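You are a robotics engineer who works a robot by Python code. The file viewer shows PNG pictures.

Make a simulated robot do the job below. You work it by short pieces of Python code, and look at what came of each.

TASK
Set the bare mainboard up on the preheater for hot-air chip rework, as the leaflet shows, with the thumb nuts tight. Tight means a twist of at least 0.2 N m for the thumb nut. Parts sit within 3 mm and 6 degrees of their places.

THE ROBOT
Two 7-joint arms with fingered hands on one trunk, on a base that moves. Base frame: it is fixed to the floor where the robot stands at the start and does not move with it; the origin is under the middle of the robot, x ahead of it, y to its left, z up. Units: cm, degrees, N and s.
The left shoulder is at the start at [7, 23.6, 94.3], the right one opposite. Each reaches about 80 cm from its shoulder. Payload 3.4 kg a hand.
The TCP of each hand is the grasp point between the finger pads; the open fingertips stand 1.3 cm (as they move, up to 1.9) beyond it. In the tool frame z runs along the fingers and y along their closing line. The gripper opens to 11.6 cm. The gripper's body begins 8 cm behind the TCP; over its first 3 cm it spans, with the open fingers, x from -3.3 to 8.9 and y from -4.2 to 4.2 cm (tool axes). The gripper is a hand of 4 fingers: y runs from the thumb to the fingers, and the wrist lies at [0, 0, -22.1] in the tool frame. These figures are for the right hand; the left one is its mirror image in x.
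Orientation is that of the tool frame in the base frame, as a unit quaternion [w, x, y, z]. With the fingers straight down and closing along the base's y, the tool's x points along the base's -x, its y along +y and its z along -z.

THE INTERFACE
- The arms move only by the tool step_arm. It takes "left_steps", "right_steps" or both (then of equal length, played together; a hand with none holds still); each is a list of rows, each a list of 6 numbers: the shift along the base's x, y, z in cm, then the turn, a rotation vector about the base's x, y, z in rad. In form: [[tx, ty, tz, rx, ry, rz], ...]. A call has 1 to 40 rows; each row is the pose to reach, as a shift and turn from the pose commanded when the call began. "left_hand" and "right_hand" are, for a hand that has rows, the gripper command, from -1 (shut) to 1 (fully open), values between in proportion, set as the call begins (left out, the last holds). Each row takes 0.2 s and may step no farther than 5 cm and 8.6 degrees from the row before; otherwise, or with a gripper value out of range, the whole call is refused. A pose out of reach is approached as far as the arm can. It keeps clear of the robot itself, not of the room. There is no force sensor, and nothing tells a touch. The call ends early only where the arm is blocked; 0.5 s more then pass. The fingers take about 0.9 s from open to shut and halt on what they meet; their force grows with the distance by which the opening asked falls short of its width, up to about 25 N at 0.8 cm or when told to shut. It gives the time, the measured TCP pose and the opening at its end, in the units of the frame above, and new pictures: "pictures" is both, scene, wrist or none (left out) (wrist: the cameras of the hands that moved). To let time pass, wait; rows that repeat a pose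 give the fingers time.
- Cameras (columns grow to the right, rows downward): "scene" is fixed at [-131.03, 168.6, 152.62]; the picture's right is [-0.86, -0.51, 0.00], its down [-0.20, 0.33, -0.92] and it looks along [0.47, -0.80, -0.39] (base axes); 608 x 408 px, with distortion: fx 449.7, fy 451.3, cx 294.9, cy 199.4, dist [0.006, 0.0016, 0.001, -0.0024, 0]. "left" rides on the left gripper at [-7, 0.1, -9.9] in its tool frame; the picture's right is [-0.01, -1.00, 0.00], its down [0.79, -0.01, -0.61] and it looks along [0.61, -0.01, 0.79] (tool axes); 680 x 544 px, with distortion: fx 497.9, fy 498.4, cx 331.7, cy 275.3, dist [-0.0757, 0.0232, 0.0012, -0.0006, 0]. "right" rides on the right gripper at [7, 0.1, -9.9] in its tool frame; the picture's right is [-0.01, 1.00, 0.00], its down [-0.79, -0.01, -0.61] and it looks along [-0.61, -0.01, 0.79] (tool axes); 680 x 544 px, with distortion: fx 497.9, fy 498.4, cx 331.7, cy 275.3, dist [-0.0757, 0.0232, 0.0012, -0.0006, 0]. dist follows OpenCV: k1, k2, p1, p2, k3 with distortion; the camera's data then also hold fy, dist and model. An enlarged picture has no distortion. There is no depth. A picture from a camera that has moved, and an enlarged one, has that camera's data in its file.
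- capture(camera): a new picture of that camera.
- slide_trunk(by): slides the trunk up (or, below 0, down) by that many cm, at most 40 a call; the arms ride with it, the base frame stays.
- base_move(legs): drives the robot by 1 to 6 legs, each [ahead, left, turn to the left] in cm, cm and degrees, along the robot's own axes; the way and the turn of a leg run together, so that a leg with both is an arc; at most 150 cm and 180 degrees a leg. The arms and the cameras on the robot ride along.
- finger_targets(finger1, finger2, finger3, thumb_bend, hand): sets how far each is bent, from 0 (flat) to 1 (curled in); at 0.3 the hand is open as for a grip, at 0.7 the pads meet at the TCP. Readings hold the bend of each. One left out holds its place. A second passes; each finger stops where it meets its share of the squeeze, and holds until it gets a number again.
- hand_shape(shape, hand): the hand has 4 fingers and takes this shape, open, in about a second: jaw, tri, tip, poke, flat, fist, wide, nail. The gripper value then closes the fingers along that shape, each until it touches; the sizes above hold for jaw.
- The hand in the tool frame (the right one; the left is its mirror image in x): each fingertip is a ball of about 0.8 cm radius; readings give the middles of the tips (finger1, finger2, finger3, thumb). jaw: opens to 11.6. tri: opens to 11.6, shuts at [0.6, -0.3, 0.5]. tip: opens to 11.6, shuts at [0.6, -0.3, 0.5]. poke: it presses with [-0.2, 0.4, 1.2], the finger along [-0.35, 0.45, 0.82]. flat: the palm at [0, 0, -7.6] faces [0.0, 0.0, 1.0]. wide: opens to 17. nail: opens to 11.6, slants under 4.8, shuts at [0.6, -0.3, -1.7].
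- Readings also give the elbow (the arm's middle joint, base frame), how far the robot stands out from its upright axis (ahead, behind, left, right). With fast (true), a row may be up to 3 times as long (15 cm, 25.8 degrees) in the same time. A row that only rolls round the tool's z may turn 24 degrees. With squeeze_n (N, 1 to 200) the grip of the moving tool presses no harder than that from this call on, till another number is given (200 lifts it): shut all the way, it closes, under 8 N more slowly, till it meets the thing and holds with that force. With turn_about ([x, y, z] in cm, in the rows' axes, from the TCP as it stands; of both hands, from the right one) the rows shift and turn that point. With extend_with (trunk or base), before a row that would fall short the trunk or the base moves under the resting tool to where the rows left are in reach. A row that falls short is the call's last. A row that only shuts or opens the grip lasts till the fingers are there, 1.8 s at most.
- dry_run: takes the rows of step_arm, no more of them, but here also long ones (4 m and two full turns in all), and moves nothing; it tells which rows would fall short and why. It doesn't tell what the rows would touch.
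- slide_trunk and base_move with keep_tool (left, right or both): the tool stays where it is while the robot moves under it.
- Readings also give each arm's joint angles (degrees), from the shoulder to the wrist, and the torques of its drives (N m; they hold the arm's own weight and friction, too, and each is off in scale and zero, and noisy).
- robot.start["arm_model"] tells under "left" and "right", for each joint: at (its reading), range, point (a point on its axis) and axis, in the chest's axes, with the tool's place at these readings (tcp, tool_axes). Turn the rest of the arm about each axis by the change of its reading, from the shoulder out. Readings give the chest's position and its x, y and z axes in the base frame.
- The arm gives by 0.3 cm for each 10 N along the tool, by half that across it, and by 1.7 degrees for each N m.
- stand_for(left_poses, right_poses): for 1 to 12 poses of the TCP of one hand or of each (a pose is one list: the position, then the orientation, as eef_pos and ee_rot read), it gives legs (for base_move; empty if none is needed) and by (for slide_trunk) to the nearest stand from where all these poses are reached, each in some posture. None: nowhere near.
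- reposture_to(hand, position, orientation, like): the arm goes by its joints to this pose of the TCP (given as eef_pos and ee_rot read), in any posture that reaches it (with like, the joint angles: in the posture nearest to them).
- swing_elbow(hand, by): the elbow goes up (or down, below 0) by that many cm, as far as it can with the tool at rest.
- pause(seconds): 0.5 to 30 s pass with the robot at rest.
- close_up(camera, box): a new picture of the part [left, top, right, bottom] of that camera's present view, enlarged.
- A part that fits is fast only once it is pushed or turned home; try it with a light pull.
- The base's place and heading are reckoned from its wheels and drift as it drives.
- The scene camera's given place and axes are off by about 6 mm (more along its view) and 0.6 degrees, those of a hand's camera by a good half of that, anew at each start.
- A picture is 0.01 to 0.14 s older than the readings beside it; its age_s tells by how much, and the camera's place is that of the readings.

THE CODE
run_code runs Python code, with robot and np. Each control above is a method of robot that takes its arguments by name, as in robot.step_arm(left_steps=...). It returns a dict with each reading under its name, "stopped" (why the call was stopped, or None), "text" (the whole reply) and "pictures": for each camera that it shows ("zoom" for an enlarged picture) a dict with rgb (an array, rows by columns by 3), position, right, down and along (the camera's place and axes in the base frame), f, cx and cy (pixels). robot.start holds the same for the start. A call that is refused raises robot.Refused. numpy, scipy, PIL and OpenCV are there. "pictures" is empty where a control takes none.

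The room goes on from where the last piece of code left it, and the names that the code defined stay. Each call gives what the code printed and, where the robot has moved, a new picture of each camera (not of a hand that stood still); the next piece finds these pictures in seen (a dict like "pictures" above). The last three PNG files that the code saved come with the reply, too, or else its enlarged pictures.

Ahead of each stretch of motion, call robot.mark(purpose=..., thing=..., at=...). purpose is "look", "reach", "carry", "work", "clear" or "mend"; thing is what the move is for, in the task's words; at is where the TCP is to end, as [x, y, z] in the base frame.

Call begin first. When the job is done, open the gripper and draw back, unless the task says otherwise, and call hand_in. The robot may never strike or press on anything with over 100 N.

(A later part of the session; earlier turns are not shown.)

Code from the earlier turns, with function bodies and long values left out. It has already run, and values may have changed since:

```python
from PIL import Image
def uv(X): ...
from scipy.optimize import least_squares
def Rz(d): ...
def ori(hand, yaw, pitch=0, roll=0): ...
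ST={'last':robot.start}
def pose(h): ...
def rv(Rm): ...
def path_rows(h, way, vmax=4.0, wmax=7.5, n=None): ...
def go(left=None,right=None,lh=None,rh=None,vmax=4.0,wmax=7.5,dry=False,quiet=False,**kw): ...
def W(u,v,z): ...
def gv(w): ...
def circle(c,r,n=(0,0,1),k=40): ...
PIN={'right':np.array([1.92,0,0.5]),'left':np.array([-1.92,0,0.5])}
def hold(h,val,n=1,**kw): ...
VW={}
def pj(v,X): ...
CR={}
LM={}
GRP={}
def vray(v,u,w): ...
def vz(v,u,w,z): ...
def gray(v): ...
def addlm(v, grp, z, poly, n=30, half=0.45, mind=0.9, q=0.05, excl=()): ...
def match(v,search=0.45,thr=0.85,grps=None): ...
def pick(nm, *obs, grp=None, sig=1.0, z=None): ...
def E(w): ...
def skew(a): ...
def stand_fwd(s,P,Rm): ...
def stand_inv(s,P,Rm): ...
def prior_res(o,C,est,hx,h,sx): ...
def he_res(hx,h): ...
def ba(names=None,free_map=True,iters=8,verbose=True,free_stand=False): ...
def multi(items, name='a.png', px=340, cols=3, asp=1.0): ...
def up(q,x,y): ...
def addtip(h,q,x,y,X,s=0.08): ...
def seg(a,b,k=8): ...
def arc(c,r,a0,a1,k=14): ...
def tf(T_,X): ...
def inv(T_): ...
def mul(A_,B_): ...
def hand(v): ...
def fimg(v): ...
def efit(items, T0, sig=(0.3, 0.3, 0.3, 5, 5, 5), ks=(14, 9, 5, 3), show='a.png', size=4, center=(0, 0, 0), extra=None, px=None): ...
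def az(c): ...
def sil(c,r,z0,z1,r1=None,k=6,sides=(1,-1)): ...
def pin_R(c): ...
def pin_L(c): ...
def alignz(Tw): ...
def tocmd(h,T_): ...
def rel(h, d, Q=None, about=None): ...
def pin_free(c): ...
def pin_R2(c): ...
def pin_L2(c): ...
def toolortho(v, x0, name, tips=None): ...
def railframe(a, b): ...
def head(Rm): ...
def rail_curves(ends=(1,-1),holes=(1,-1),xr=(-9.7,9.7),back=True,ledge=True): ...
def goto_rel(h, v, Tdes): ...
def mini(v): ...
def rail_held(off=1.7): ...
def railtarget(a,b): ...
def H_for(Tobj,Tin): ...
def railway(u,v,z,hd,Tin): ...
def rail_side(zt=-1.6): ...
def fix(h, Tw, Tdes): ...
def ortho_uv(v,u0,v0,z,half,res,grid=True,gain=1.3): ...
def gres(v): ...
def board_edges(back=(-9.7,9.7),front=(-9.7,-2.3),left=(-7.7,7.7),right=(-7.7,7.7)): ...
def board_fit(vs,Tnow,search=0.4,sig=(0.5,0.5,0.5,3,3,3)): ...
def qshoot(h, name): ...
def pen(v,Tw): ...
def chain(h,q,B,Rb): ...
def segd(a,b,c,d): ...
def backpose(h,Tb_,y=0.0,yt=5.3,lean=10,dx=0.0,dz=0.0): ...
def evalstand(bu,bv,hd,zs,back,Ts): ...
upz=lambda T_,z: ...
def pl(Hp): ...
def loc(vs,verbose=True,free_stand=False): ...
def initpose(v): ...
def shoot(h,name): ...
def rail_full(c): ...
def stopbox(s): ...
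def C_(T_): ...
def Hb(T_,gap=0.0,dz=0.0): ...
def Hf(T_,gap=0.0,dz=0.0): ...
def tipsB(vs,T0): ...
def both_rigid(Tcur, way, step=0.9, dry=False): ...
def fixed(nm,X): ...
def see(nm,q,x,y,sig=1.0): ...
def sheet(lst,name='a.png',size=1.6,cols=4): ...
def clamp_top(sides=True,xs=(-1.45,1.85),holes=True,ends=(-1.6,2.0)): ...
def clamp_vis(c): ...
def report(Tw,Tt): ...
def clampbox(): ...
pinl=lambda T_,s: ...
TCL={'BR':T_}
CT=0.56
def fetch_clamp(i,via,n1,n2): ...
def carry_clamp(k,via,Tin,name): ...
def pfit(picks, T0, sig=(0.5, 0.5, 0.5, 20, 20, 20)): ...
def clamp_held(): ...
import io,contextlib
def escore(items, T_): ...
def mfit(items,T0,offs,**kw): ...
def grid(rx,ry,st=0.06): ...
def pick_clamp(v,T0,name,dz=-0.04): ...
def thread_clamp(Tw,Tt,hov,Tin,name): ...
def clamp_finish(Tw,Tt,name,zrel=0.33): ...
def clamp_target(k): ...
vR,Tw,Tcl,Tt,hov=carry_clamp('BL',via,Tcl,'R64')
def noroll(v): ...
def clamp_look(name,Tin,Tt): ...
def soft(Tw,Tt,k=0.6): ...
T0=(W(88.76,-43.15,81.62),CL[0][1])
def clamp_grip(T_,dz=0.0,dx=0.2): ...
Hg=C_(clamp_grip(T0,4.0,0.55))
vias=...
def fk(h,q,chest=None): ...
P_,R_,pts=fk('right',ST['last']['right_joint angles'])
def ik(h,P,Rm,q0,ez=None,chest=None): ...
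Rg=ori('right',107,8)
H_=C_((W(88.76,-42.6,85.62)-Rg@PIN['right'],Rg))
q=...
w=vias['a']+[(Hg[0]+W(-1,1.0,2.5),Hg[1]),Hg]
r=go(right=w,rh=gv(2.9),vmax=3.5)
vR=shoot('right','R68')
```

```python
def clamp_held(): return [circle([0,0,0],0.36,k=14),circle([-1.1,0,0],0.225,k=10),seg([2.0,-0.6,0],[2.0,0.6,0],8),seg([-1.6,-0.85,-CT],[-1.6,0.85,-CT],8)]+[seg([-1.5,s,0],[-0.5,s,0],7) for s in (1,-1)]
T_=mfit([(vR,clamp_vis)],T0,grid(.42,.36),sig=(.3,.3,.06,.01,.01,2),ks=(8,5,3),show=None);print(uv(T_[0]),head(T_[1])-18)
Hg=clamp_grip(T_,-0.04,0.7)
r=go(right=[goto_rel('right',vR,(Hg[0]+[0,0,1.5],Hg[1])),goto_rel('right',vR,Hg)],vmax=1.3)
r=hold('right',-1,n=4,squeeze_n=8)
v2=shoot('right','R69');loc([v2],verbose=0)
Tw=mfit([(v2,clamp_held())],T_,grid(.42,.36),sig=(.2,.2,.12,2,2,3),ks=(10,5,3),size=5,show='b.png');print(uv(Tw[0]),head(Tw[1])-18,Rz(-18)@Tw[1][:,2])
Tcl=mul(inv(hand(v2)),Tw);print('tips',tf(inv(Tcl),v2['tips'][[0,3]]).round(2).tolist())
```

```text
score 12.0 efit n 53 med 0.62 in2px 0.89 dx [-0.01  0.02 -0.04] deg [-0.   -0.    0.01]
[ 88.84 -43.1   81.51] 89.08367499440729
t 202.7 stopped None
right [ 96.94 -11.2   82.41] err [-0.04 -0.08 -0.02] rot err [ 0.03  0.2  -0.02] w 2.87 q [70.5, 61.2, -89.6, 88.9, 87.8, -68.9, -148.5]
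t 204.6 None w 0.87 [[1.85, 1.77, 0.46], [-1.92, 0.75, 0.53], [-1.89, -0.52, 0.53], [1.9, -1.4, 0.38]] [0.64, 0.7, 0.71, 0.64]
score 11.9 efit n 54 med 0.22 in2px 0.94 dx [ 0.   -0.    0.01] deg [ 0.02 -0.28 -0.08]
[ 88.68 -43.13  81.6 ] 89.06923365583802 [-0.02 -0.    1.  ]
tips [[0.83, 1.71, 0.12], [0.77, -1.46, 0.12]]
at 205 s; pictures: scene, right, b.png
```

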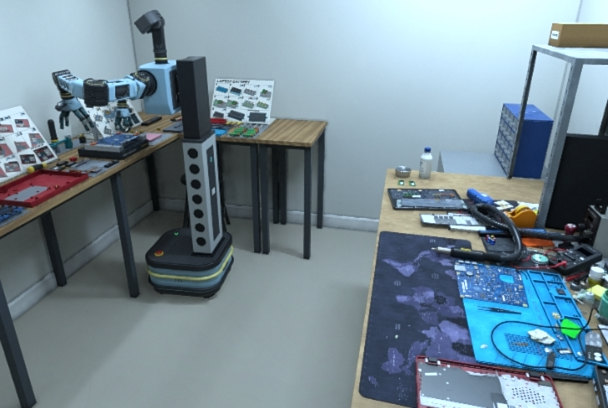

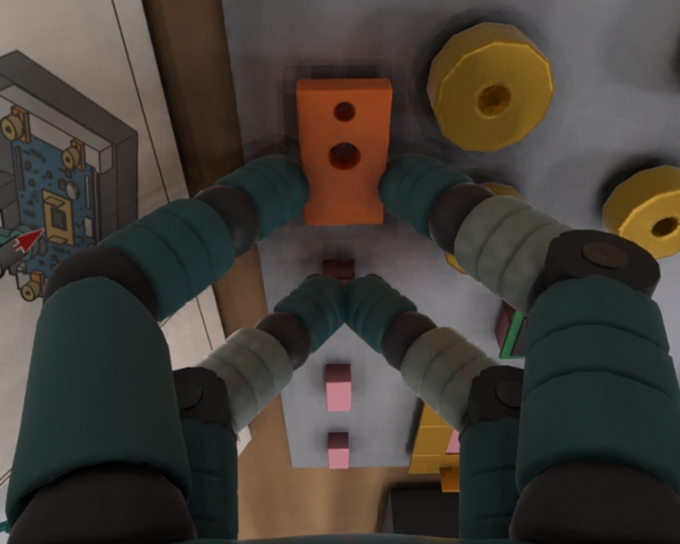

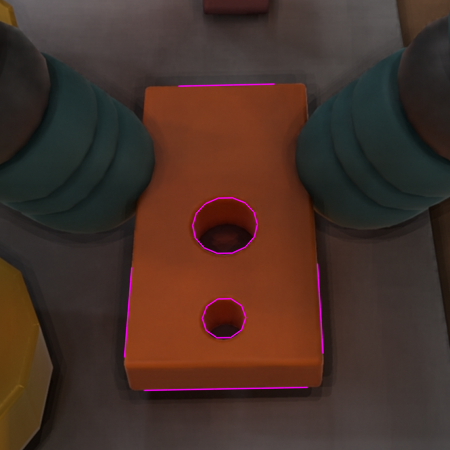

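```python
via=[(W(81,-29,94),ori('right',68,6)),(W(73,-15,95),ori('right',8,4)),(W(68,-4,95),ori('right',-47,6))]
vR,Tw,Tcl,Tt,hov=carry_clamp('FL',via,Tcl,'R70');print(hov)
```

```text
Traceback (most recent call last):
  File "code118", line 2, in <module>
    vR,Tw,Tcl,Tt,hov=carry_clamp('FL',via,Tcl,'R70');print(hov)
                     ~~~~~~~~~~~^^^^^^^^^^^^^^^^^^^^
  File "code98", line 15, in carry_clamp
    assert 'every row' in r['text'],r['text']
           ^^^^^^^^^^^^^^^^^^^^^^^^
AssertionError: right hand would fall short: row 27 (row 27: joint 7 at its end (1 is at the shoulder); short by 0.5 cm and 84.0 degrees; another posture of the arm reaches the last pose; with extend_with the robot looks for a place from which the rows are in reach)
right fingertips at the last pose, as now bent (base frame): [[63.8, 24.0, 90.2], [63.9, 20.1, 90.7], [62.8, 19.8, 90.7], [60.7, 23.1, 90.2]]
at 205 s; pictures: scene
```

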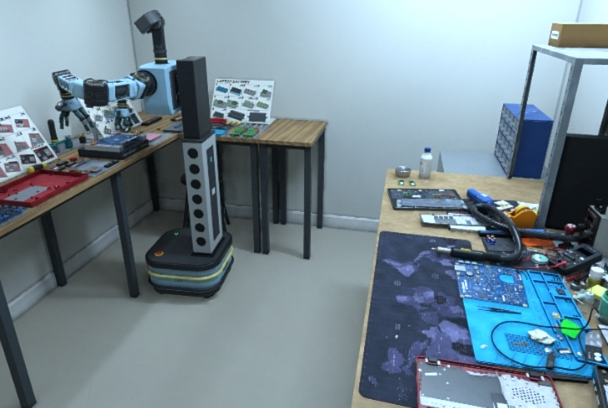

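```python
def carry_clamp(k,via,Tin,name):
    Tt=clamp_target(k);hov=GRP['studtop']+CT-Tt[0][2]
    Hh=C_(H_for((Tt[0]+[0,0,hov+0.55],Tt[1]),Tin))
    q,e,el=ik('right',*Hh,np.array([79.8,-12.7,-88.1,68.4,78.6,-98.3,85.7]),114);print(q.round(),e)
    assert e<0.1 and abs(q[5])<112 and abs(q[6])<160 and q[1]>-21
    robot.mark(purpose='carry',thing='clamp onto its stud',at=(Hh[0]-[0,0,hov]).round(1).tolist())
    w=[rel('right',[0,0,2]),rel('right',W(-1.5,0.3,7))]+via+[(Hh[0]+[0,0,1.5],Hh[1]),Hh]
    r=go(right=w,vmax=3)
    v,Tw,Tin=clamp_look(name,Tin,Tt)
    return v,Tw,Tin,Tt,hov
vR,Tw,Tcl,Tt,hov=carry_clamp('FL',via,Tcl,'R70');print(hov)
```

```text
[ 80. -11. -93.  90.  81. -97. 107.] 0.0005467956093348167
t 210.9 stopped None
right [62.61 21.92 91.05] err [-0.12  0.03  0.13] rot err [ 0.01 -0.04  0.19] w 1.04 q [78.0, -11.4, -92.0, 90.9, 79.3, -98.5, 107.2]
R70 n 13 med 0.39 out 2 d_est [ 0.08  0.01 -0.04] [-0.02 -0.04  0.03] d_cmd [-0.1   0.1   0.03] [-0.08 -0.01  0.24]
score 12.0 efit n 56 med 0.29 in2px 1.00 dx [ 0. -0. -0.] deg [-0.02 -0.02  0.01]
off [-0.1   0.1   2.65] yaw 0.56 up [-0.02  0.02  1.  ]
2.074079007024011
at 211 s; pictures: scene, right, a.png
```

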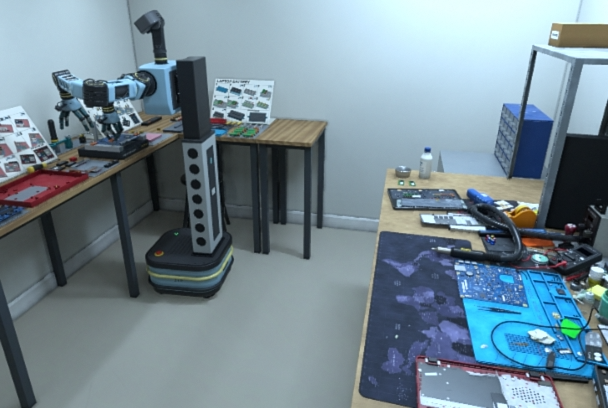

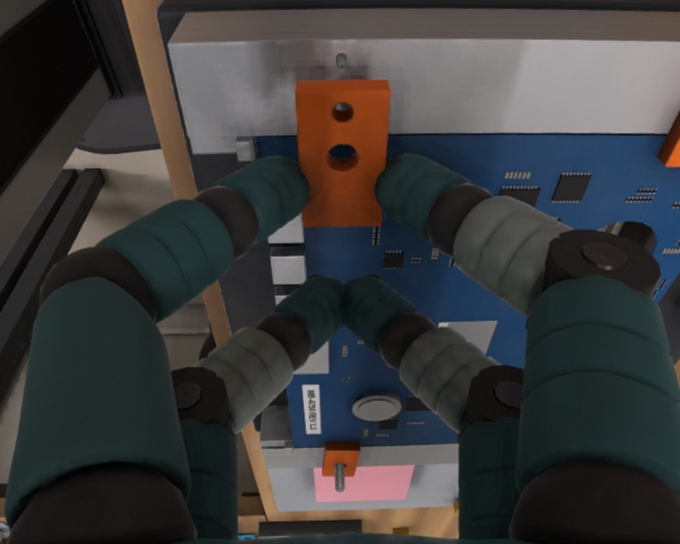

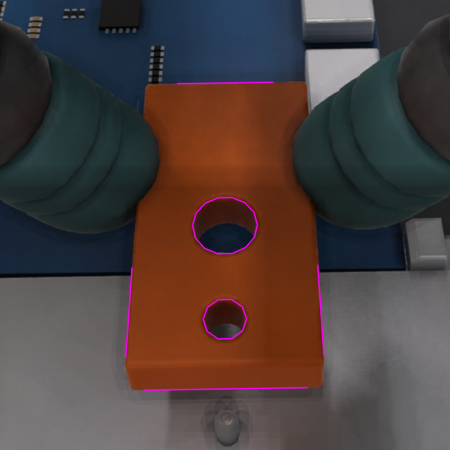

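```python
base=fix('right',Tw,Tt)
r=go(right=[(base[0]+[0,0,hov+0.3],base[1])],vmax=0.3)
vR,Tw,Tcl=clamp_look('R71',Tcl,Tt)
```

```text
t 211.7 stopped None
right [62.79 21.59 90.65] err [-0.05 -0.22  0.07] rot err [-0.25 -0.25 -0.05] w 1.04 q [77.2, -9.8, -91.9, 92.1, 79.1, -97.4, 107.5]
R71 n 12 med 0.32 out 0 d_est [0.07 0.06 0.01] [-0.04 -0.09  0.02] d_cmd [-0.04 -0.07  0.  ] [-0.27 -0.35 -0.05]
score 12.0 efit n 56 med 0.26 in2px 1.00 dx [ 0. -0. -0.] deg [0. 0. 0.]
off [ 0.02 -0.18  2.33] yaw -0.34 up [-0.  0.  1.]
at 212 s; pictures: scene, right, a.png
```

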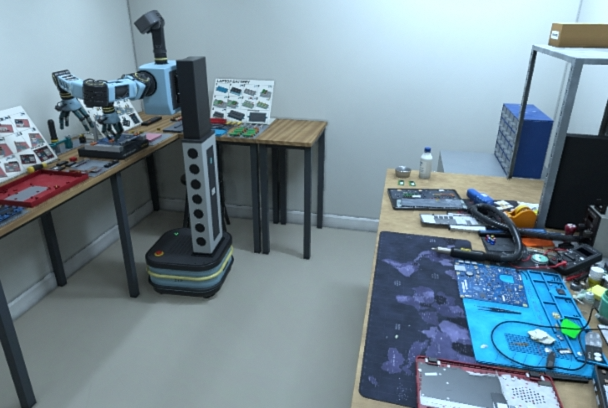

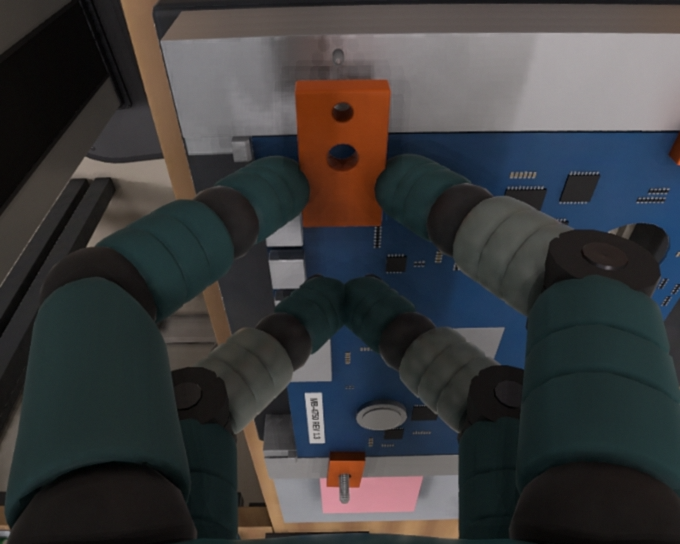

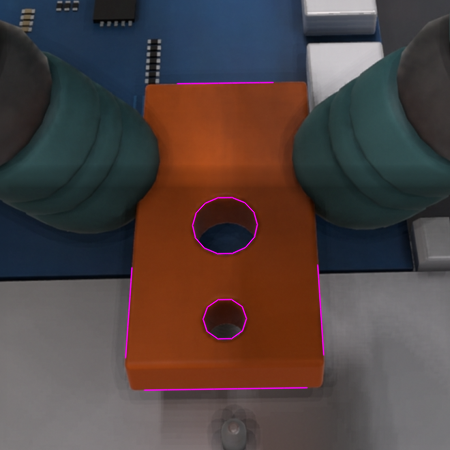

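```python
vR,Tw,Tcl=thread_clamp(soft(Tw,Tt,0.65),Tt,hov,Tcl,'R72')
```

```text
t 212.8 stopped None
right [62.7  21.83 89.55] err [-0.12 -0.09 -0.06] rot err [-0.02 -0.41  0.02] w 1.04 q [76.3, -9.7, -92.7, 91.7, 78.2, -96.2, 106.8]
R72 n 14 med 0.35 out 0 d_est [0.03 0.   0.1 ] [-0.07 -0.02 -0.03] d_cmd [-0.08 -0.05  0.05] [-0.11 -0.42  0.07]
score 12.0 efit n 56 med 0.33 in2px 1.00 dx [-0.  0.  0.] deg [0. 0. 0.]
off [-0.03 -0.03  1.43] yaw 0.17 up [-0. -0.  1.]
at 213 s; pictures: scene, right, a.png
```

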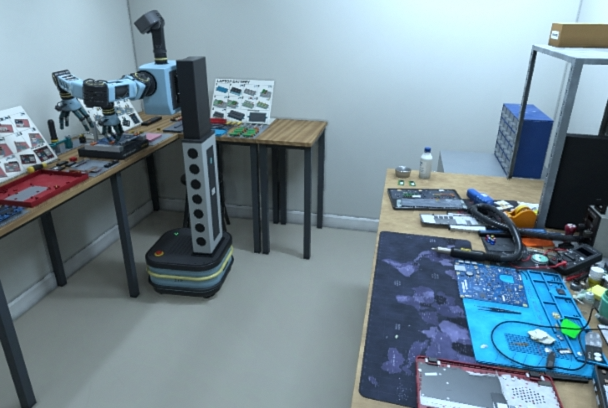

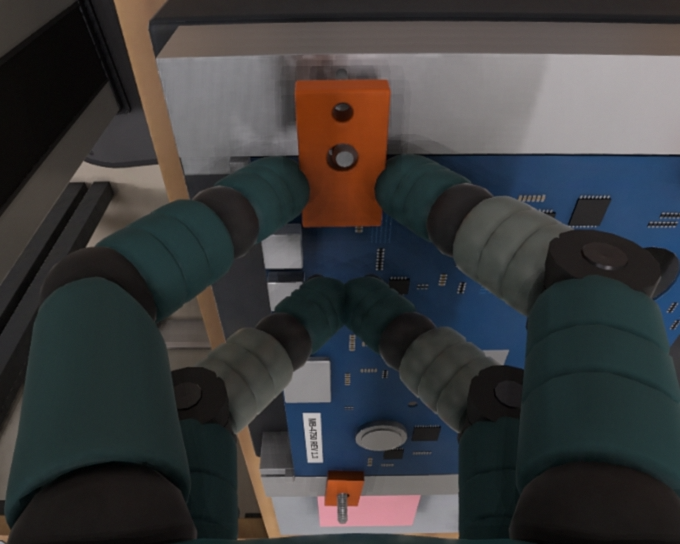

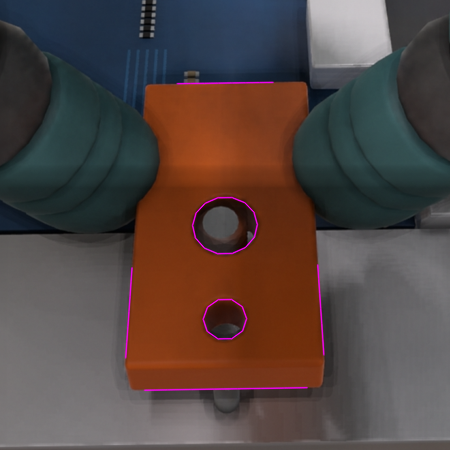

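```python
vR,T_=clamp_finish(Tw,Tt,'R73',0.42);TCL['FL']=T_
print(TCL.keys())
```

```text
t 213.9 stopped None
right [62.83 21.9  88.64] err [ 0.   -0.05  0.04] rot err [ 0.05 -0.32  0.18] w 0.99 q [75.4, -9.6, -93.8, 91.1, 77.2, -95.1, 106.4]
t 215.7 None w 3.48 [[1.93, 2.43, 0.36], [-1.93, 2.44, 0.52], [-1.95, -2.46, 0.4], [1.72, -2.51, 0.47]] [0.59, 0.59, 0.59, 0.57]
R73 n 21 med 0.19 out 0 d_est [ 0.11 -0.02  0.05] [ 0.08 -0.06 -0.28] d_cmd [-0.06 -0.07 -0.15] [ 0.   -0.4   0.08]
efit n 52 med 0.32 in2px 0.92 dx [ 0.06 -0.05 -0.07] deg [-0.3   0.08 -0.32]
off [ 0.04 -0.06 -0.07] yaw -0.32 up [0. 0. 1.]
dict_keys(['BR', 'FR', 'BL', 'FL'])
at 217 s; pictures: scene, right, a.png
```

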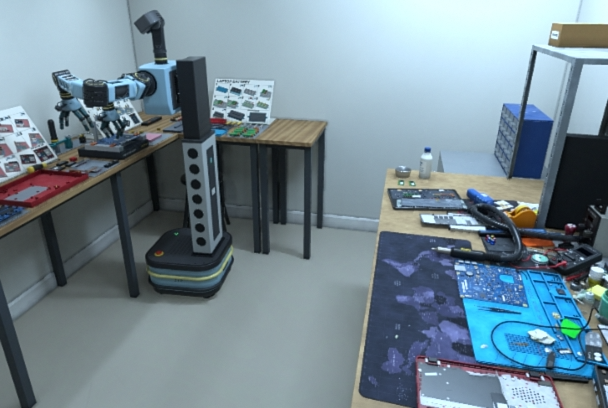

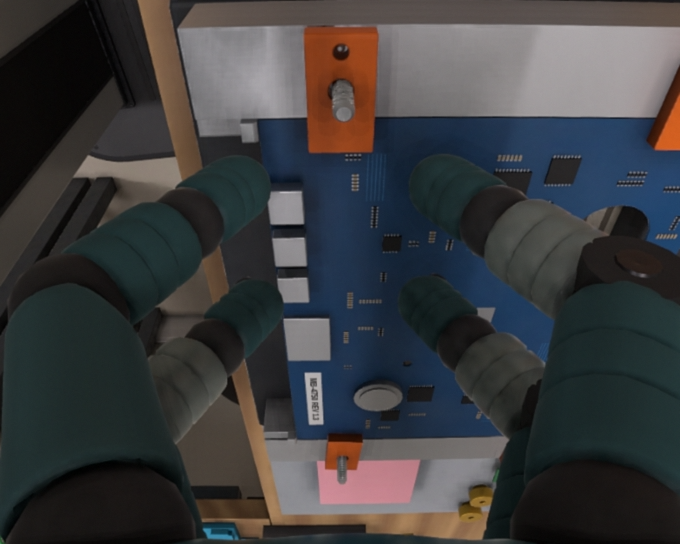

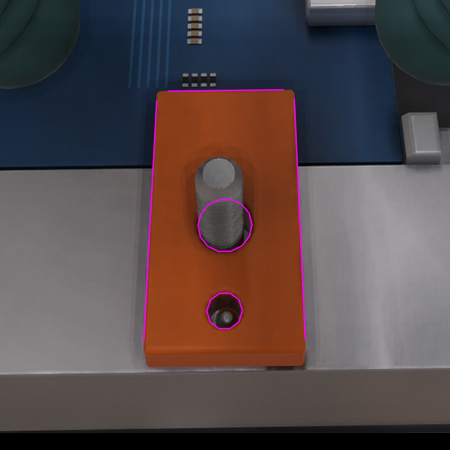

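```python
multi([(VW['R68'],W(85.55,-44.45,81.3),4),(VW['R69'],W(85.55,-44.45,81.3),4),(VW['R68'],W(80.2,-40.85,81.2),4),(VW['R42'],W(80.2,-40.85,81),4.5)],'a.png',px=520,cols=2)
multi([(VW['R73'],LM['studFL']['X']-[0,0,0.6],2.5),(VW['R67'],LM['studBL']['X']-[0,0,0.6],2.5)],'b.png',px=520,cols=2)
```

```text
at 217 s; pictures: a.png, b.png
```

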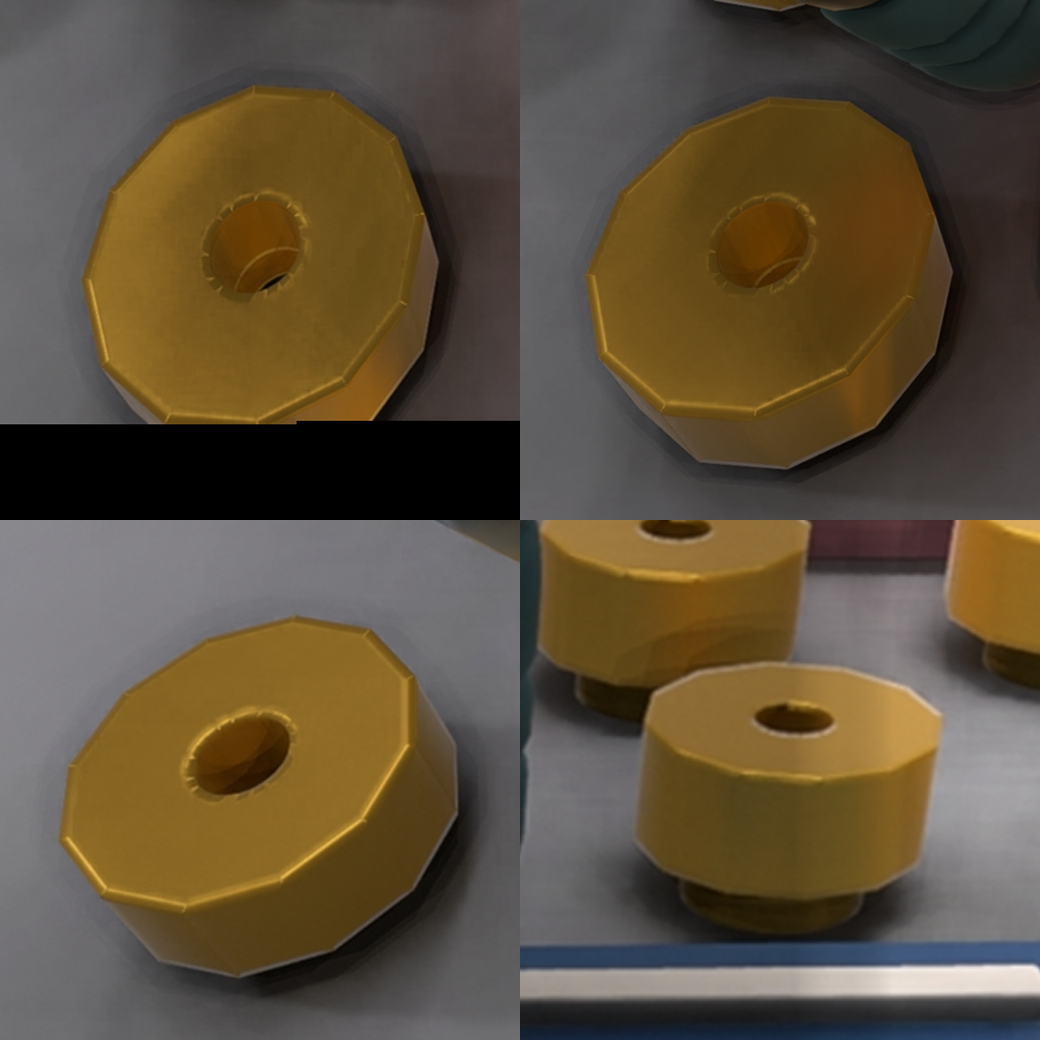

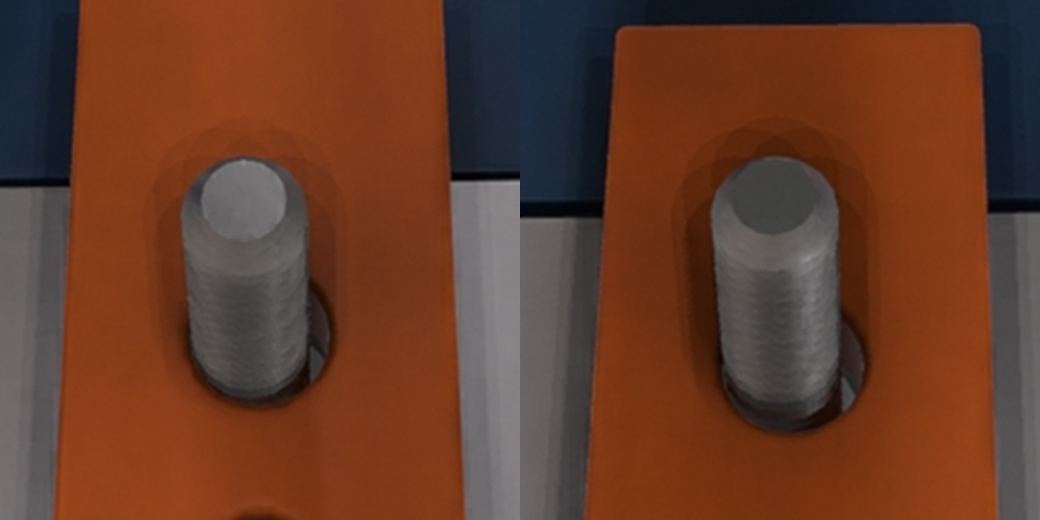

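```python
NUT=dict(R=1.24,hb=1.1,H=1.6,rb=0.8,rh=0.35)
def nut_edges(c,top=True,bottom=True,hole=True,boss=False,ks=range(12),only_far=False):
    R_=NUT['R'];cs=[]
    for k in ks:
        a0,a1=np.radians(30*k-15),np.radians(30*k+15);n=np.array([np.cos(np.radians(30*k)),np.sin(np.radians(30*k))])
        p0,p1=R_*np.array([np.cos(a0),np.sin(a0)]),R_*np.array([np.cos(a1),np.sin(a1)]);q0,q1=p0+0.2*(p1-p0),p0+0.8*(p1-p0)
        facing=(c[:2]-p0)@n/np.linalg.norm(c[:2]-p0)
        if facing<-0.05 and top: cs.append(seg([*q0,-0.015],[*q1,-0.015],3))
        elif facing>0.05 and bottom: cs.append(seg([*q0,-NUT['hb']+0.015],[*q1,-NUT['hb']+0.015],3))
    if hole: cs.append(circle([0,0,0],NUT['rh'],k=12))
    if boss: a=az(c);cs.append(arc([0,0,-NUT['H']],NUT['rb'],a-70,a+70,10))
    return cs
def nut_fit(items,X,sig=(.3,.3,.05,.01,.01,10),show='a.png',yaws=(0,10,20),ks=(12,7,4,3),g=0.24,R0=None):
    best=None
    for y in yaws:
        with contextlib.redirect_stdout(io.StringIO()): T_=mfit(items,(X,Rz(y) if R0 is None else R0@Rz(y)),grid(g,g,0.08),sig=sig,ks=ks,show=None)
        s=escore(items,T_)
        if best is None or s>best[0]: best=(s,T_)
    print('score %.1f'%best[0],end=' ');return efit(items,best[1],sig=sig,ks=(3,),show=show,center=(0,0,-0.5),size=4.5)
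res=[]
for R_ in (1.2,1.24,1.28):
  for hb in (1.0,1.1,1.2):
    NUT.update(R=R_,hb=hb);print(R_,hb,end=' ')
    T_=nut_fit([(VW['R68'],nut_edges),(VW['R69'],nut_edges)],W(85.55,-44.45,81.6),sig=(.3,.3,.3,.01,.01,10),show=None,g=0.08);print('   ',uv(T_[0]),head(T_[1]))
```

```text
1.2 1.0 score 9.7 efit n 77 med 0.90 in2px 0.87 dx [ 0.   -0.    0.01] deg [-0.   -0.   -0.68]
    [ 85.68 -44.69  82.13] 12.742325632184576
1.2 1.1 score 9.8 efit n 80 med 0.94 in2px 0.88 dx [-0.01  0.   -0.01] deg [-0.    0.   -0.16]
    [ 85.66 -44.66  82.08] 12.781960877791727
1.2 1.2 score 9.4 efit n 68 med 0.82 in2px 0.87 dx [ 0. -0.  0.] deg [-0.    0.    0.15]
    [ 85.6  -44.57  81.93] 12.629234459843877
1.24 1.0 score 9.3 efit n 70 med 1.20 in2px 0.79 dx [ 0.   -0.01  0.01] deg [ 0.   -0.   -1.33]
    [ 85.62 -44.59  81.89] 0.047163872812894476
1.24 1.1 score 9.2 efit n 64 med 1.46 in2px 0.73 dx [ 0.    0.01 -0.01] deg [ 0.    0.   -0.08]
    [ 85.59 -44.56  81.85] 8.327784398497663
1.24 1.2 score 9.3 efit n 73 med 1.16 in2px 0.75 dx [-0. -0. -0.] deg [ 0.    0.   -0.12]
    [ 85.57 -44.53  81.79] 13.323013084578072
1.28 1.0 score 8.9 efit n 72 med 0.72 in2px 0.81 dx [0. 0. 0.] deg [-0.   -0.   -0.01]
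    [ 85.58 -44.48  81.66] 12.456558464646212
1.28 1.1 score 9.1 efit n 75 med 0.87 in2px 0.93 dx [-0.  0. -0.] deg [-0.   -0.   -0.12]
    [ 85.56 -44.46  81.61] 12.578099366924038
1.28 1.2 score 8.9 efit n 74 med 1.33 in2px 0.64 dx [ 0. -0.  0.] deg [-0.    0.    0.25]
    [ 85.53 -44.43  81.57] 12.689668459818655
at 217 s; pictures: none, as the robot has not moved
```

```python
q=CR['a']
top68=[(62,838),(69,768),(127,693),(210,640),(297,617),(370,630),(412,678),(412,748),(367,818),(283,882),(186,912),(105,895)]
bot68={6:(456,745),7:(458,812),8:(414,888),9:(335,948),10:(240,976),11:(160,960)}
A=[up(q,*p) for p in top68]
print(np.array([uv(vz(*a,81.6)) for a in A]).round(2))
v=VW['R68']
def mdl(x,k,z): a=x[3]-np.radians(30*k);return np.array([x[0]+x[4]*np.cos(a),x[1]+x[4]*np.sin(a),x[2]+z])
for z in (81.6,81.7,81.8):
    c=np.mean([vz(*a,z) for a in A],0);d=vz(*A[0],z)-c
    def f(y):
        x=np.r_[y[:2],z,y[2:]]
        return np.concatenate([pj(v,mdl(x,k,0))[0]-A[k][1:] for k in range(12)]+[pj(v,mdl(x,k,-x[5]))[0]-up(q,*p)[1:] for k,p in bot68.items()])
    s=least_squares(f,np.r_[c[:2],np.arctan2(d[1],d[0]),1.25,1.1]);print(z,uv(np.r_[s.x[:2],z]),np.degrees(s.x[2]),s.x[3:],np.abs(s.fun).mean())
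v=VW['R42'];c=np.r_[s.x[:2],81.7]
def hit(p,off):
    o,d=vray(*up(q,*p));n=c-v['position'];n[2]=0;n/=np.linalg.norm(n);t=((c-n*off)-o)@n/(d@n);return uv(o+d*t)
print('topL',hit((645,727),0),'topR',hit((941,717),0),'hole',hit((794,719),0),'front top',hit((790,778),1.22),'front bot',hit((780,897),1.22),'boss L',hit((681,893),0),'boss R',hit((863,895),0),'boss bot',hit((770,935),0.8))
```

```text
[[ 79.18 -41.55  81.6 ]
 [ 78.98 -40.96  81.6 ]
 [ 79.14 -40.31  81.6 ]
 [ 79.59 -39.83  81.6 ]
 [ 80.2  -39.62  81.6 ]
 [ 80.83 -39.77  81.6 ]
 [ 81.3  -40.23  81.6 ]
 [ 81.5  -40.85  81.6 ]
 [ 81.36 -41.44  81.6 ]
 [ 80.92 -41.94  81.6 ]
 [ 80.32 -42.16  81.6 ]
 [ 79.69 -42.01  81.6 ]]
81.6 [ 80.25 -40.89  81.6 ] -129.42243505304032 [1.26 0.99] 0.8471824751542477
81.7 [ 80.31 -40.95  81.7 ] -129.42243506291632 [1.25 0.98] 0.8471824665503505
81.8 [ 80.38 -41.02  81.8 ] -129.42243504971654 [1.24 0.97] 0.8471824730778571
topL [ 80.63 -39.7   81.28] topR [ 80.16 -42.15  81.53] hole [ 80.39 -40.94  81.43] front top [ 79.19 -40.75  81.41] front bot [ 79.18 -40.8   80.42] boss L [ 80.54 -40.17  79.88] boss R [ 80.24 -41.73  79.98] boss bot [ 79.6  -40.83  79.9 ]
at 217 s; pictures: none, as the robot has not moved
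```

```python
NUT.update(R=1.255,hb=1.0,H=1.5,rb=0.8,rh=0.36)
NP={}
for k,(u_,v_) in {1:(84.8,-40.4),2:(85.55,-44.45),3:(80.25,-40.9)}.items():
    NP[k]=nut_fit([(VW['R68'],nut_edges)],W(u_,v_,81.6),sig=(.3,.3,.02,.01,.01,10),show=None,g=0.16);print(k,uv(NP[k][0]),head(NP[k][1])%30)
NP[4]=nut_fit([(VW['R68'],lambda c:nut_edges(c,ks=range(1,6),hole=False))],W(79.8,-45.1,81.6),sig=(.3,.3,.02,.01,.01,10),g=0.16);print(4,uv(NP[4][0]),head(NP[4][1])%30)
def nut_grip(T_,near,dz=-0.3,pitch=0,h='right'):
    a=head(T_[1]);hd=near+((a-near+15)%30-15);Rg=ori(h,hd,pitch);return (T_[0]+[0,0,dz]-Rg@PIN[h],Rg)
Hg=C_(nut_grip(NP[4],-72,3.2));print(head(Hg[1]))
for k in ['FR','BR','FL','BL']:
    for hd in (167,107,17,-73,-133):
        Rg=ori('right',hd,0);H_=C_((LM['stud'+k]['X']-Rg@PIN['right'],Rg));q,e,el=ik('right',*H_,np.array([70,10,-90,80,80,-90,15-(hd-17)*1.0]),114);print(k,hd-17,q.round(),round(e,2))
```

```text
score 7.1 efit n 26 med 0.71 in2px 0.88 dx [-0.  0. -0.] deg [ 0.   -0.   -0.12]
1 [ 84.85 -40.43  81.6 ] 6.45504513291027
score 9.8 efit n 37 med 0.60 in2px 0.81 dx [ 0. -0.  0.] deg [ 0.    0.   -0.17]
2 [ 85.57 -44.43  81.61] 12.39557512741654
score 12.0 efit n 46 med 0.94 in2px 0.85 dx [ 0.01 -0.    0.01] deg [0.   0.   0.12]
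3 [ 80.25 -40.87  81.62] 5.536941259037629
score 9.6 efit n 12 med 0.55 in2px 1.00 dx [ 0. -0.  0.] deg [0.   0.   0.08]
4 [ 79.84 -45.07  81.6 ] 2.4473589496768584
122.3156380304101
FR 150 [  79.   35.  -98.  138.   74.  -87. -132.] 0.0
FR 90 [ 79.  34. -97. 134.  75. -87. -75.] 0.0
FR 0 [ 79.  39. -95. 133.  75. -87.  10.] 0.0
FR -90 [ 78.  44. -96. 139.  73. -87. 101.] 0.0
FR -150 [ 79.  40. -98. 140.  73. -87. 166.] 0.0
BR 150 [  78.   36.  -92.  118.   78.  -87. -153.] 0.0
BR 90 [ 79.  34. -91. 113.  78. -87. -95.] 0.0
BR 0 [ 78.  37. -90. 111.  79. -87. -10.] 0.0
BR -90 [ 77.  42. -90. 118.  78. -87.  81.] 0.0
BR -150 [ 78.  41. -91. 120.  77. -87. 145.] 0.0
FL 150 [  80.  -13.  -96.   90.   80.  -87. -131.] 0.0
FL 90 [ 80. -14. -95.  85.  80. -87. -75.] 0.0
FL 0 [ 80.  -9. -95.  88.  80. -87.  13.] 0.0
FL -90 [ 80.  -6. -95.  96.  80. -87. 108.] 0.0
FL -150 [ 80.  -9. -96.  96.  80. -87. 170.] 0.0
BL 150 [  80.  -11.  -92.   72.   80.  -87. -152.] 0.0
BL 90 [ 79. -14. -92.  64.  80. -87. -96.] 0.0
BL 0 [ 80. -11. -91.  66.  80. -87.  -8.] 0.0
BL -90 [ 80.  -5. -92.  76.  81. -87.  87.] 0.0
BL -150 [ 80.  -7. -93.  77.  81. -87. 150.] 0.0
at 217 s; pictures: a.png
```

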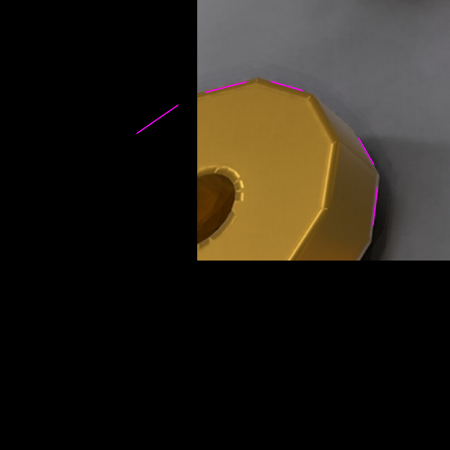

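```python
robot.mark(purpose='reach',thing='thumb nut',at=(Hg[0]-[0,0,3.5]).round(1).tolist())
w=[(W(69,-8,93.5),ori('right',-70,5)),(W(74,-28,92.5),ori('right',-63,2)),(Hg[0]+W(-1,2.5,3),Hg[1]),Hg]
r=go(right=w,rh=gv(3.4),vmax=3.8)
vR=shoot('right','R74');loc([vR])
T_=nut_fit([(vR,nut_edges)],NP[4][0],sig=(.3,.3,.02,.01,.01,10),g=0.32);print(uv(T_[0]),head(T_[1])%30);NP[4]=T_
```

```text
t 220.9 stopped None
right [ 90.65 -19.87  85.34] err [-0.19 -0.05 -0.  ] rot err [-0.09 -0.15 -0.21] w 3.42 q [67.1, 81.3, -86.4, 111.8, 79.2, -73.6, 21.5]
R74 n 0 med 0.00 out 0 d_est [0. 0. 0.] [-0. -0. -0.] d_cmd [-0.22 -0.06  0.01] [-0.06 -0.15 -0.1 ]
score 11.2 efit n 44 med 0.87 in2px 0.73 dx [-0.    0.    0.01] deg [0.   0.   0.21]
[ 79.72 -45.04  81.63] 2.048210029041438
at 221 s; pictures: scene, right, a.png
```

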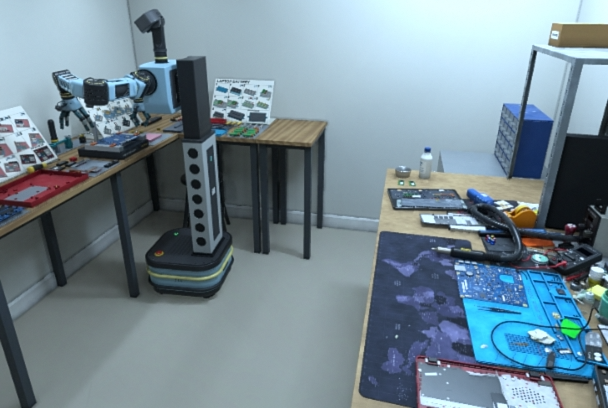

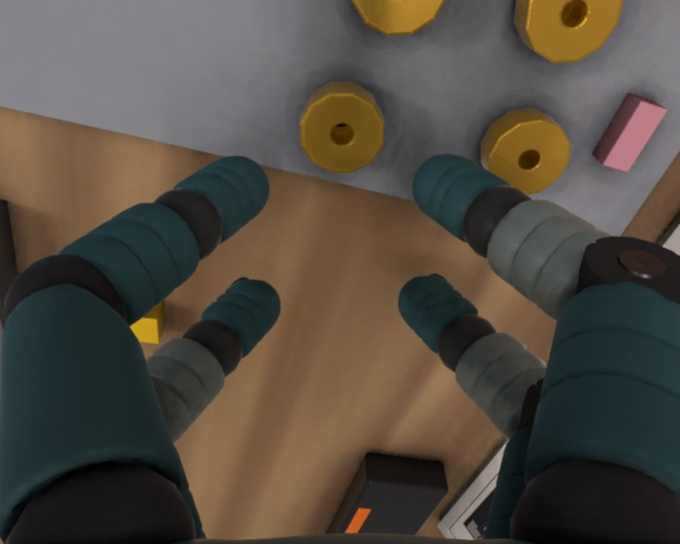

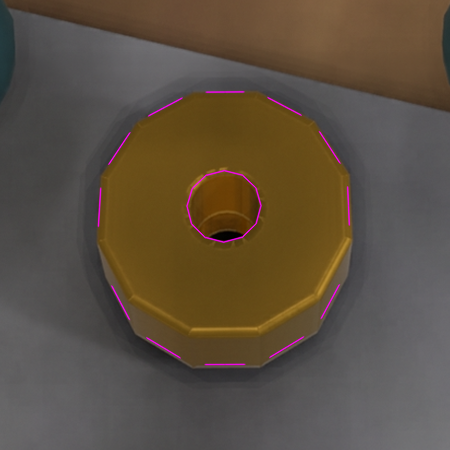

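```python
NUT.update(R=1.28)
T_=nut_fit([(vR,nut_edges)],NP[4][0],sig=(.3,.3,.1,.01,.01,10),g=0.08,show=None);print(uv(T_[0]),head(T_[1])%30)
Hg=nut_grip((np.r_[T_[0][:2],81.6],T_[1]),-57,-0.35)
r=go(right=[goto_rel('right',vR,(Hg[0]+[0,0,1.5],Hg[1])),goto_rel('right',vR,Hg)],vmax=1.3)
r=hold('right',-1,n=4,squeeze_n=6)
v2=shoot('right','R75');loc([v2],verbose=0)
def nut_held(v):
    # flats not hidden by the fingers
    def f(c):
        a=az(c);ks=[k for k in range(12) if abs(np.sin(np.radians(30*k-a)))<0.7]
        return nut_edges(c,ks=ks)
    return f
Tw=nut_fit([(v2,nut_held(v2))],T_[0],sig=(.2,.2,.15,2,2,5),g=0.24,show='b.png');print(uv(Tw[0]),head(Tw[1])%30,Rz(-18)@Tw[1][:,2])
Tn=mul(inv(hand(v2)),Tw);print('nut in hand',Tn[0],Tn[1][:,2])
```

```text
score 11.5 efit n 49 med 0.21 in2px 0.84 dx [-0. -0.  0.] deg [ 0.    0.   -0.06]
[ 79.71 -45.06  81.54] 2.0895860813583766
t 222.1 stopped None
right [ 90.78 -19.81  81.74] err [-0.15 -0.01 -0.03] rot err [-0.09 -0.2   0.05] w 3.42 q [63.5, 78.3, -88.2, 108.0, 76.6, -68.8, 21.7]
t 224.0 None w 1.39 [[1.83, 1.92, 0.41], [-1.98, 0.53, 0.3], [-1.92, -0.72, 0.41], [1.88, -1.61, 0.41]] [0.62, 0.71, 0.71, 0.63]
score 11.2 efit n 29 med 0.32 in2px 0.86 dx [ 0.   -0.   -0.01] deg [-0.06  0.32  1.15]
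[ 80.   -45.    81.69] 29.74896264329543 [ 0.04 -0.02  1.  ]
nut in hand [1.9  0.17 0.03] [-0.03  0.03 -1.  ]
at 224 s; pictures: scene, right, b.png
```

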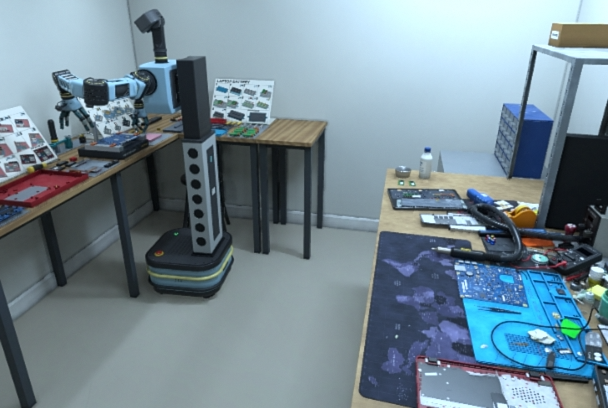

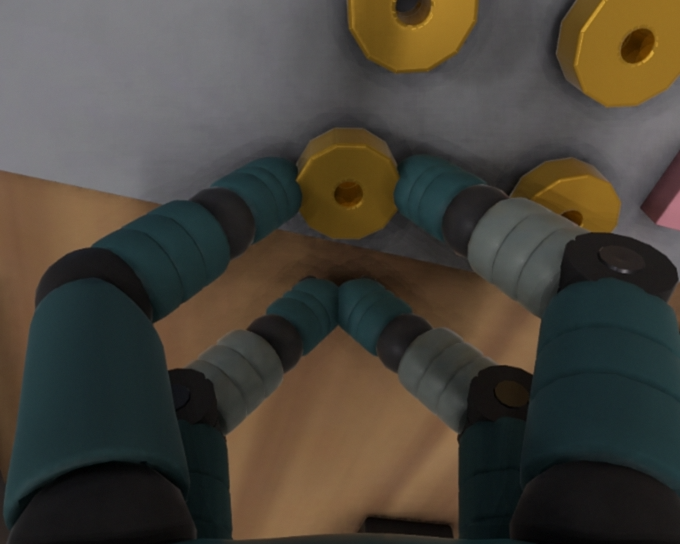

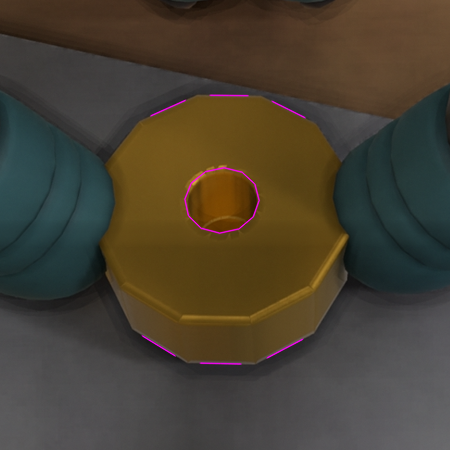

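```python
def nut_look(name,Tin,k,show='a.png',h='right'):
    v=shoot(h,name);n=match(v,0.45,0.85);loc([v])
    Tw=mfit([(v,nut_held(v))],mul(hand(v),Tin),grid(.16,.16,.08),sig=(.15,.15,.08,2,2,5),ks=(10,5,3),size=4.5,center=(0,0,-.5),show=show)
    S=LM['stud'+k]['X'];b=tf(Tw,[0,0,-NUT['H']])[0];print('boss off stud tip',uv(b-S),'top off',uv(Tw[0]-S),'up',Rz(-18)@Tw[1][:,2])
    return v,Tw,mul(inv(hand(v)),Tw)
S=LM['studFR']['X'];Rg=ori('right',107,0)
Hh=C_((S+[0,0,1.5+0.55]-Rg@Tn[0],Rg))
robot.mark(purpose='carry',thing='thumb nut onto its stud',at=(Hh[0]-[0,0,1.5]).round(1).tolist())
w=[rel('right',[0,0,2.5]),(W(78,-43,88),ori('right',-30,0)),(W(72,-32,92),ori('right',35,0)),(W(67.5,-20,93),ori('right',90,0)),(Hh[0]+[0,0,1.2],Hh[1]),Hh]
r=go(right=w,vmax=3)
vR,Tw,Tn=nut_look('R76',Tn,'FR')
```

```text
t 230.2 stopped None
right [68.2   4.76 91.06] err [ 0.   -0.09 -0.05] rot err [ 0.18  0.07 -0.04] w 1.34 q [78.4, 34.1, -93.7, 134.5, 75.8, -89.4, -74.1]
R76 n 14 med 0.30 out 0 d_est [-0.04 -0.02  0.07] [-0.07  0.03 -0.31] d_cmd [-0.08 -0.05  0.03] [ 0.1   0.11 -0.35]
score 10.2 efit n 29 med 0.32 in2px 0.86 dx [ 0.    0.   -0.01] deg [-0.04  0.58  0.14]
boss off stud tip [-0.1  -0.05  0.52] top off [-0.1  -0.02  2.02] up [-0.    0.02  1.  ]
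at 230 s; pictures: scene, right, a.png
```

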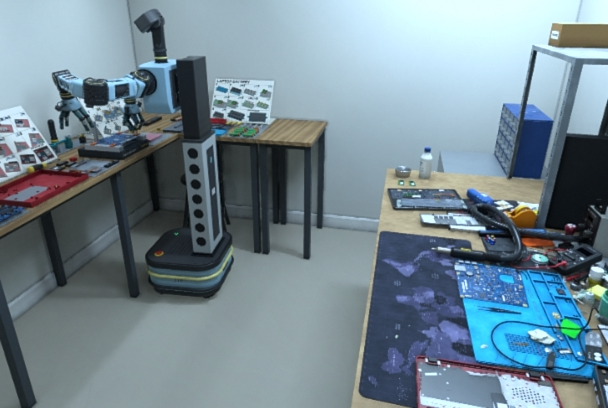

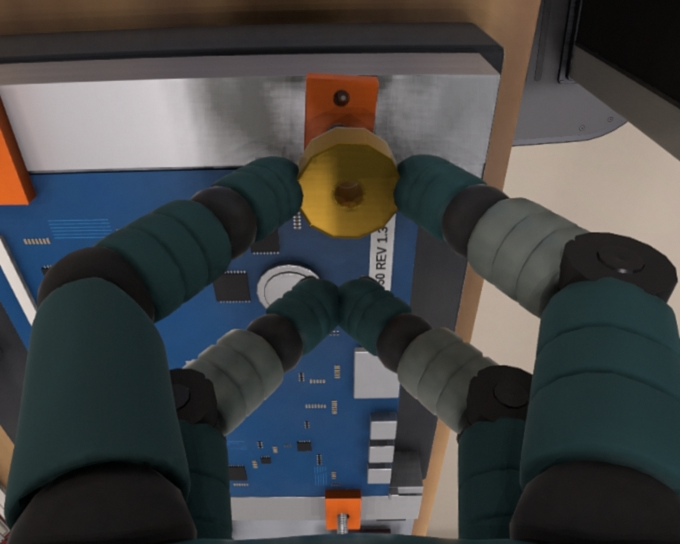

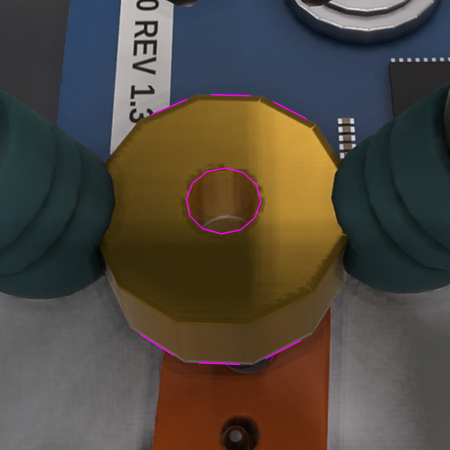

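```python
def nut_to(Tw,k,zb,gain=0.7,h='right'):
    # command that puts the boss's mouth zb over the stud's tip
    S=LM['stud'+k]['X'];b=tf(Tw,[0,0,-1.2])[0]-[0,0,0.3];d=S-b
    return rel(h,[gain*d[0],gain*d[1],d[2]+zb])
a=nut_to(Tw,'FR',0.15);b=nut_to(Tw,'FR',-0.4)
r=go(right=[a,b],vmax=0.3)
vR,Tw,Tn=nut_look('R77',Tn,'FR');print(Tn[0],r['right_fingertips'],r['right_joint torques'])
vL=shoot('left','L77');match(vL,0.45,0.85);loc([vL])
multi([(vL,S,7,[tf(Tw,circle([0,0,0],1.28)),tf(Tw,circle([0,0,-1.5],0.8))])],'b.png',px=600)
```

```text
t 231.3 stopped None
right [68.32  4.79 90.23] err [ 0.07 -0.11  0.04] rot err [ 0.09  0.14 -0.04] w 1.34 q [77.6, 34.1, -94.8, 133.8, 74.3, -88.6, -74.6]
R77 n 15 med 0.34 out 1 d_est [-0.03 -0.03  0.03] [-0.07  0.02 -0.32] d_cmd [-0.01 -0.1   0.06] [ 0.02  0.12 -0.37]
score 11.4 efit n 29 med 0.31 in2px 0.93 dx [ 0. -0.  0.] deg [-0.1   0.16  0.14]
boss off stud tip [ 0.01 -0.09 -0.35] top off [ 0.03 -0.06  1.15] up [0.01 0.02 1.  ]
[1.9  0.15 0.06] [[1.83, 1.92, 0.41], [-1.98, 0.53, 0.3], [-1.92, -0.72, 0.41], [1.88, -1.61, 0.41]] [9.08, -1.28, 5.3, 0.85, -0.09, 0.13, -0.03]
L77 n 39 med 0.26 out 0 d_est [ 0.11  0.04 -0.05] [ 0.01 -0.01 -0.2 ] d_cmd [ 0.05 -0.09 -0.03] [ 0.03 -0.24 -0.33]
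at 231 s; pictures: scene, right, a.png, b.png
```

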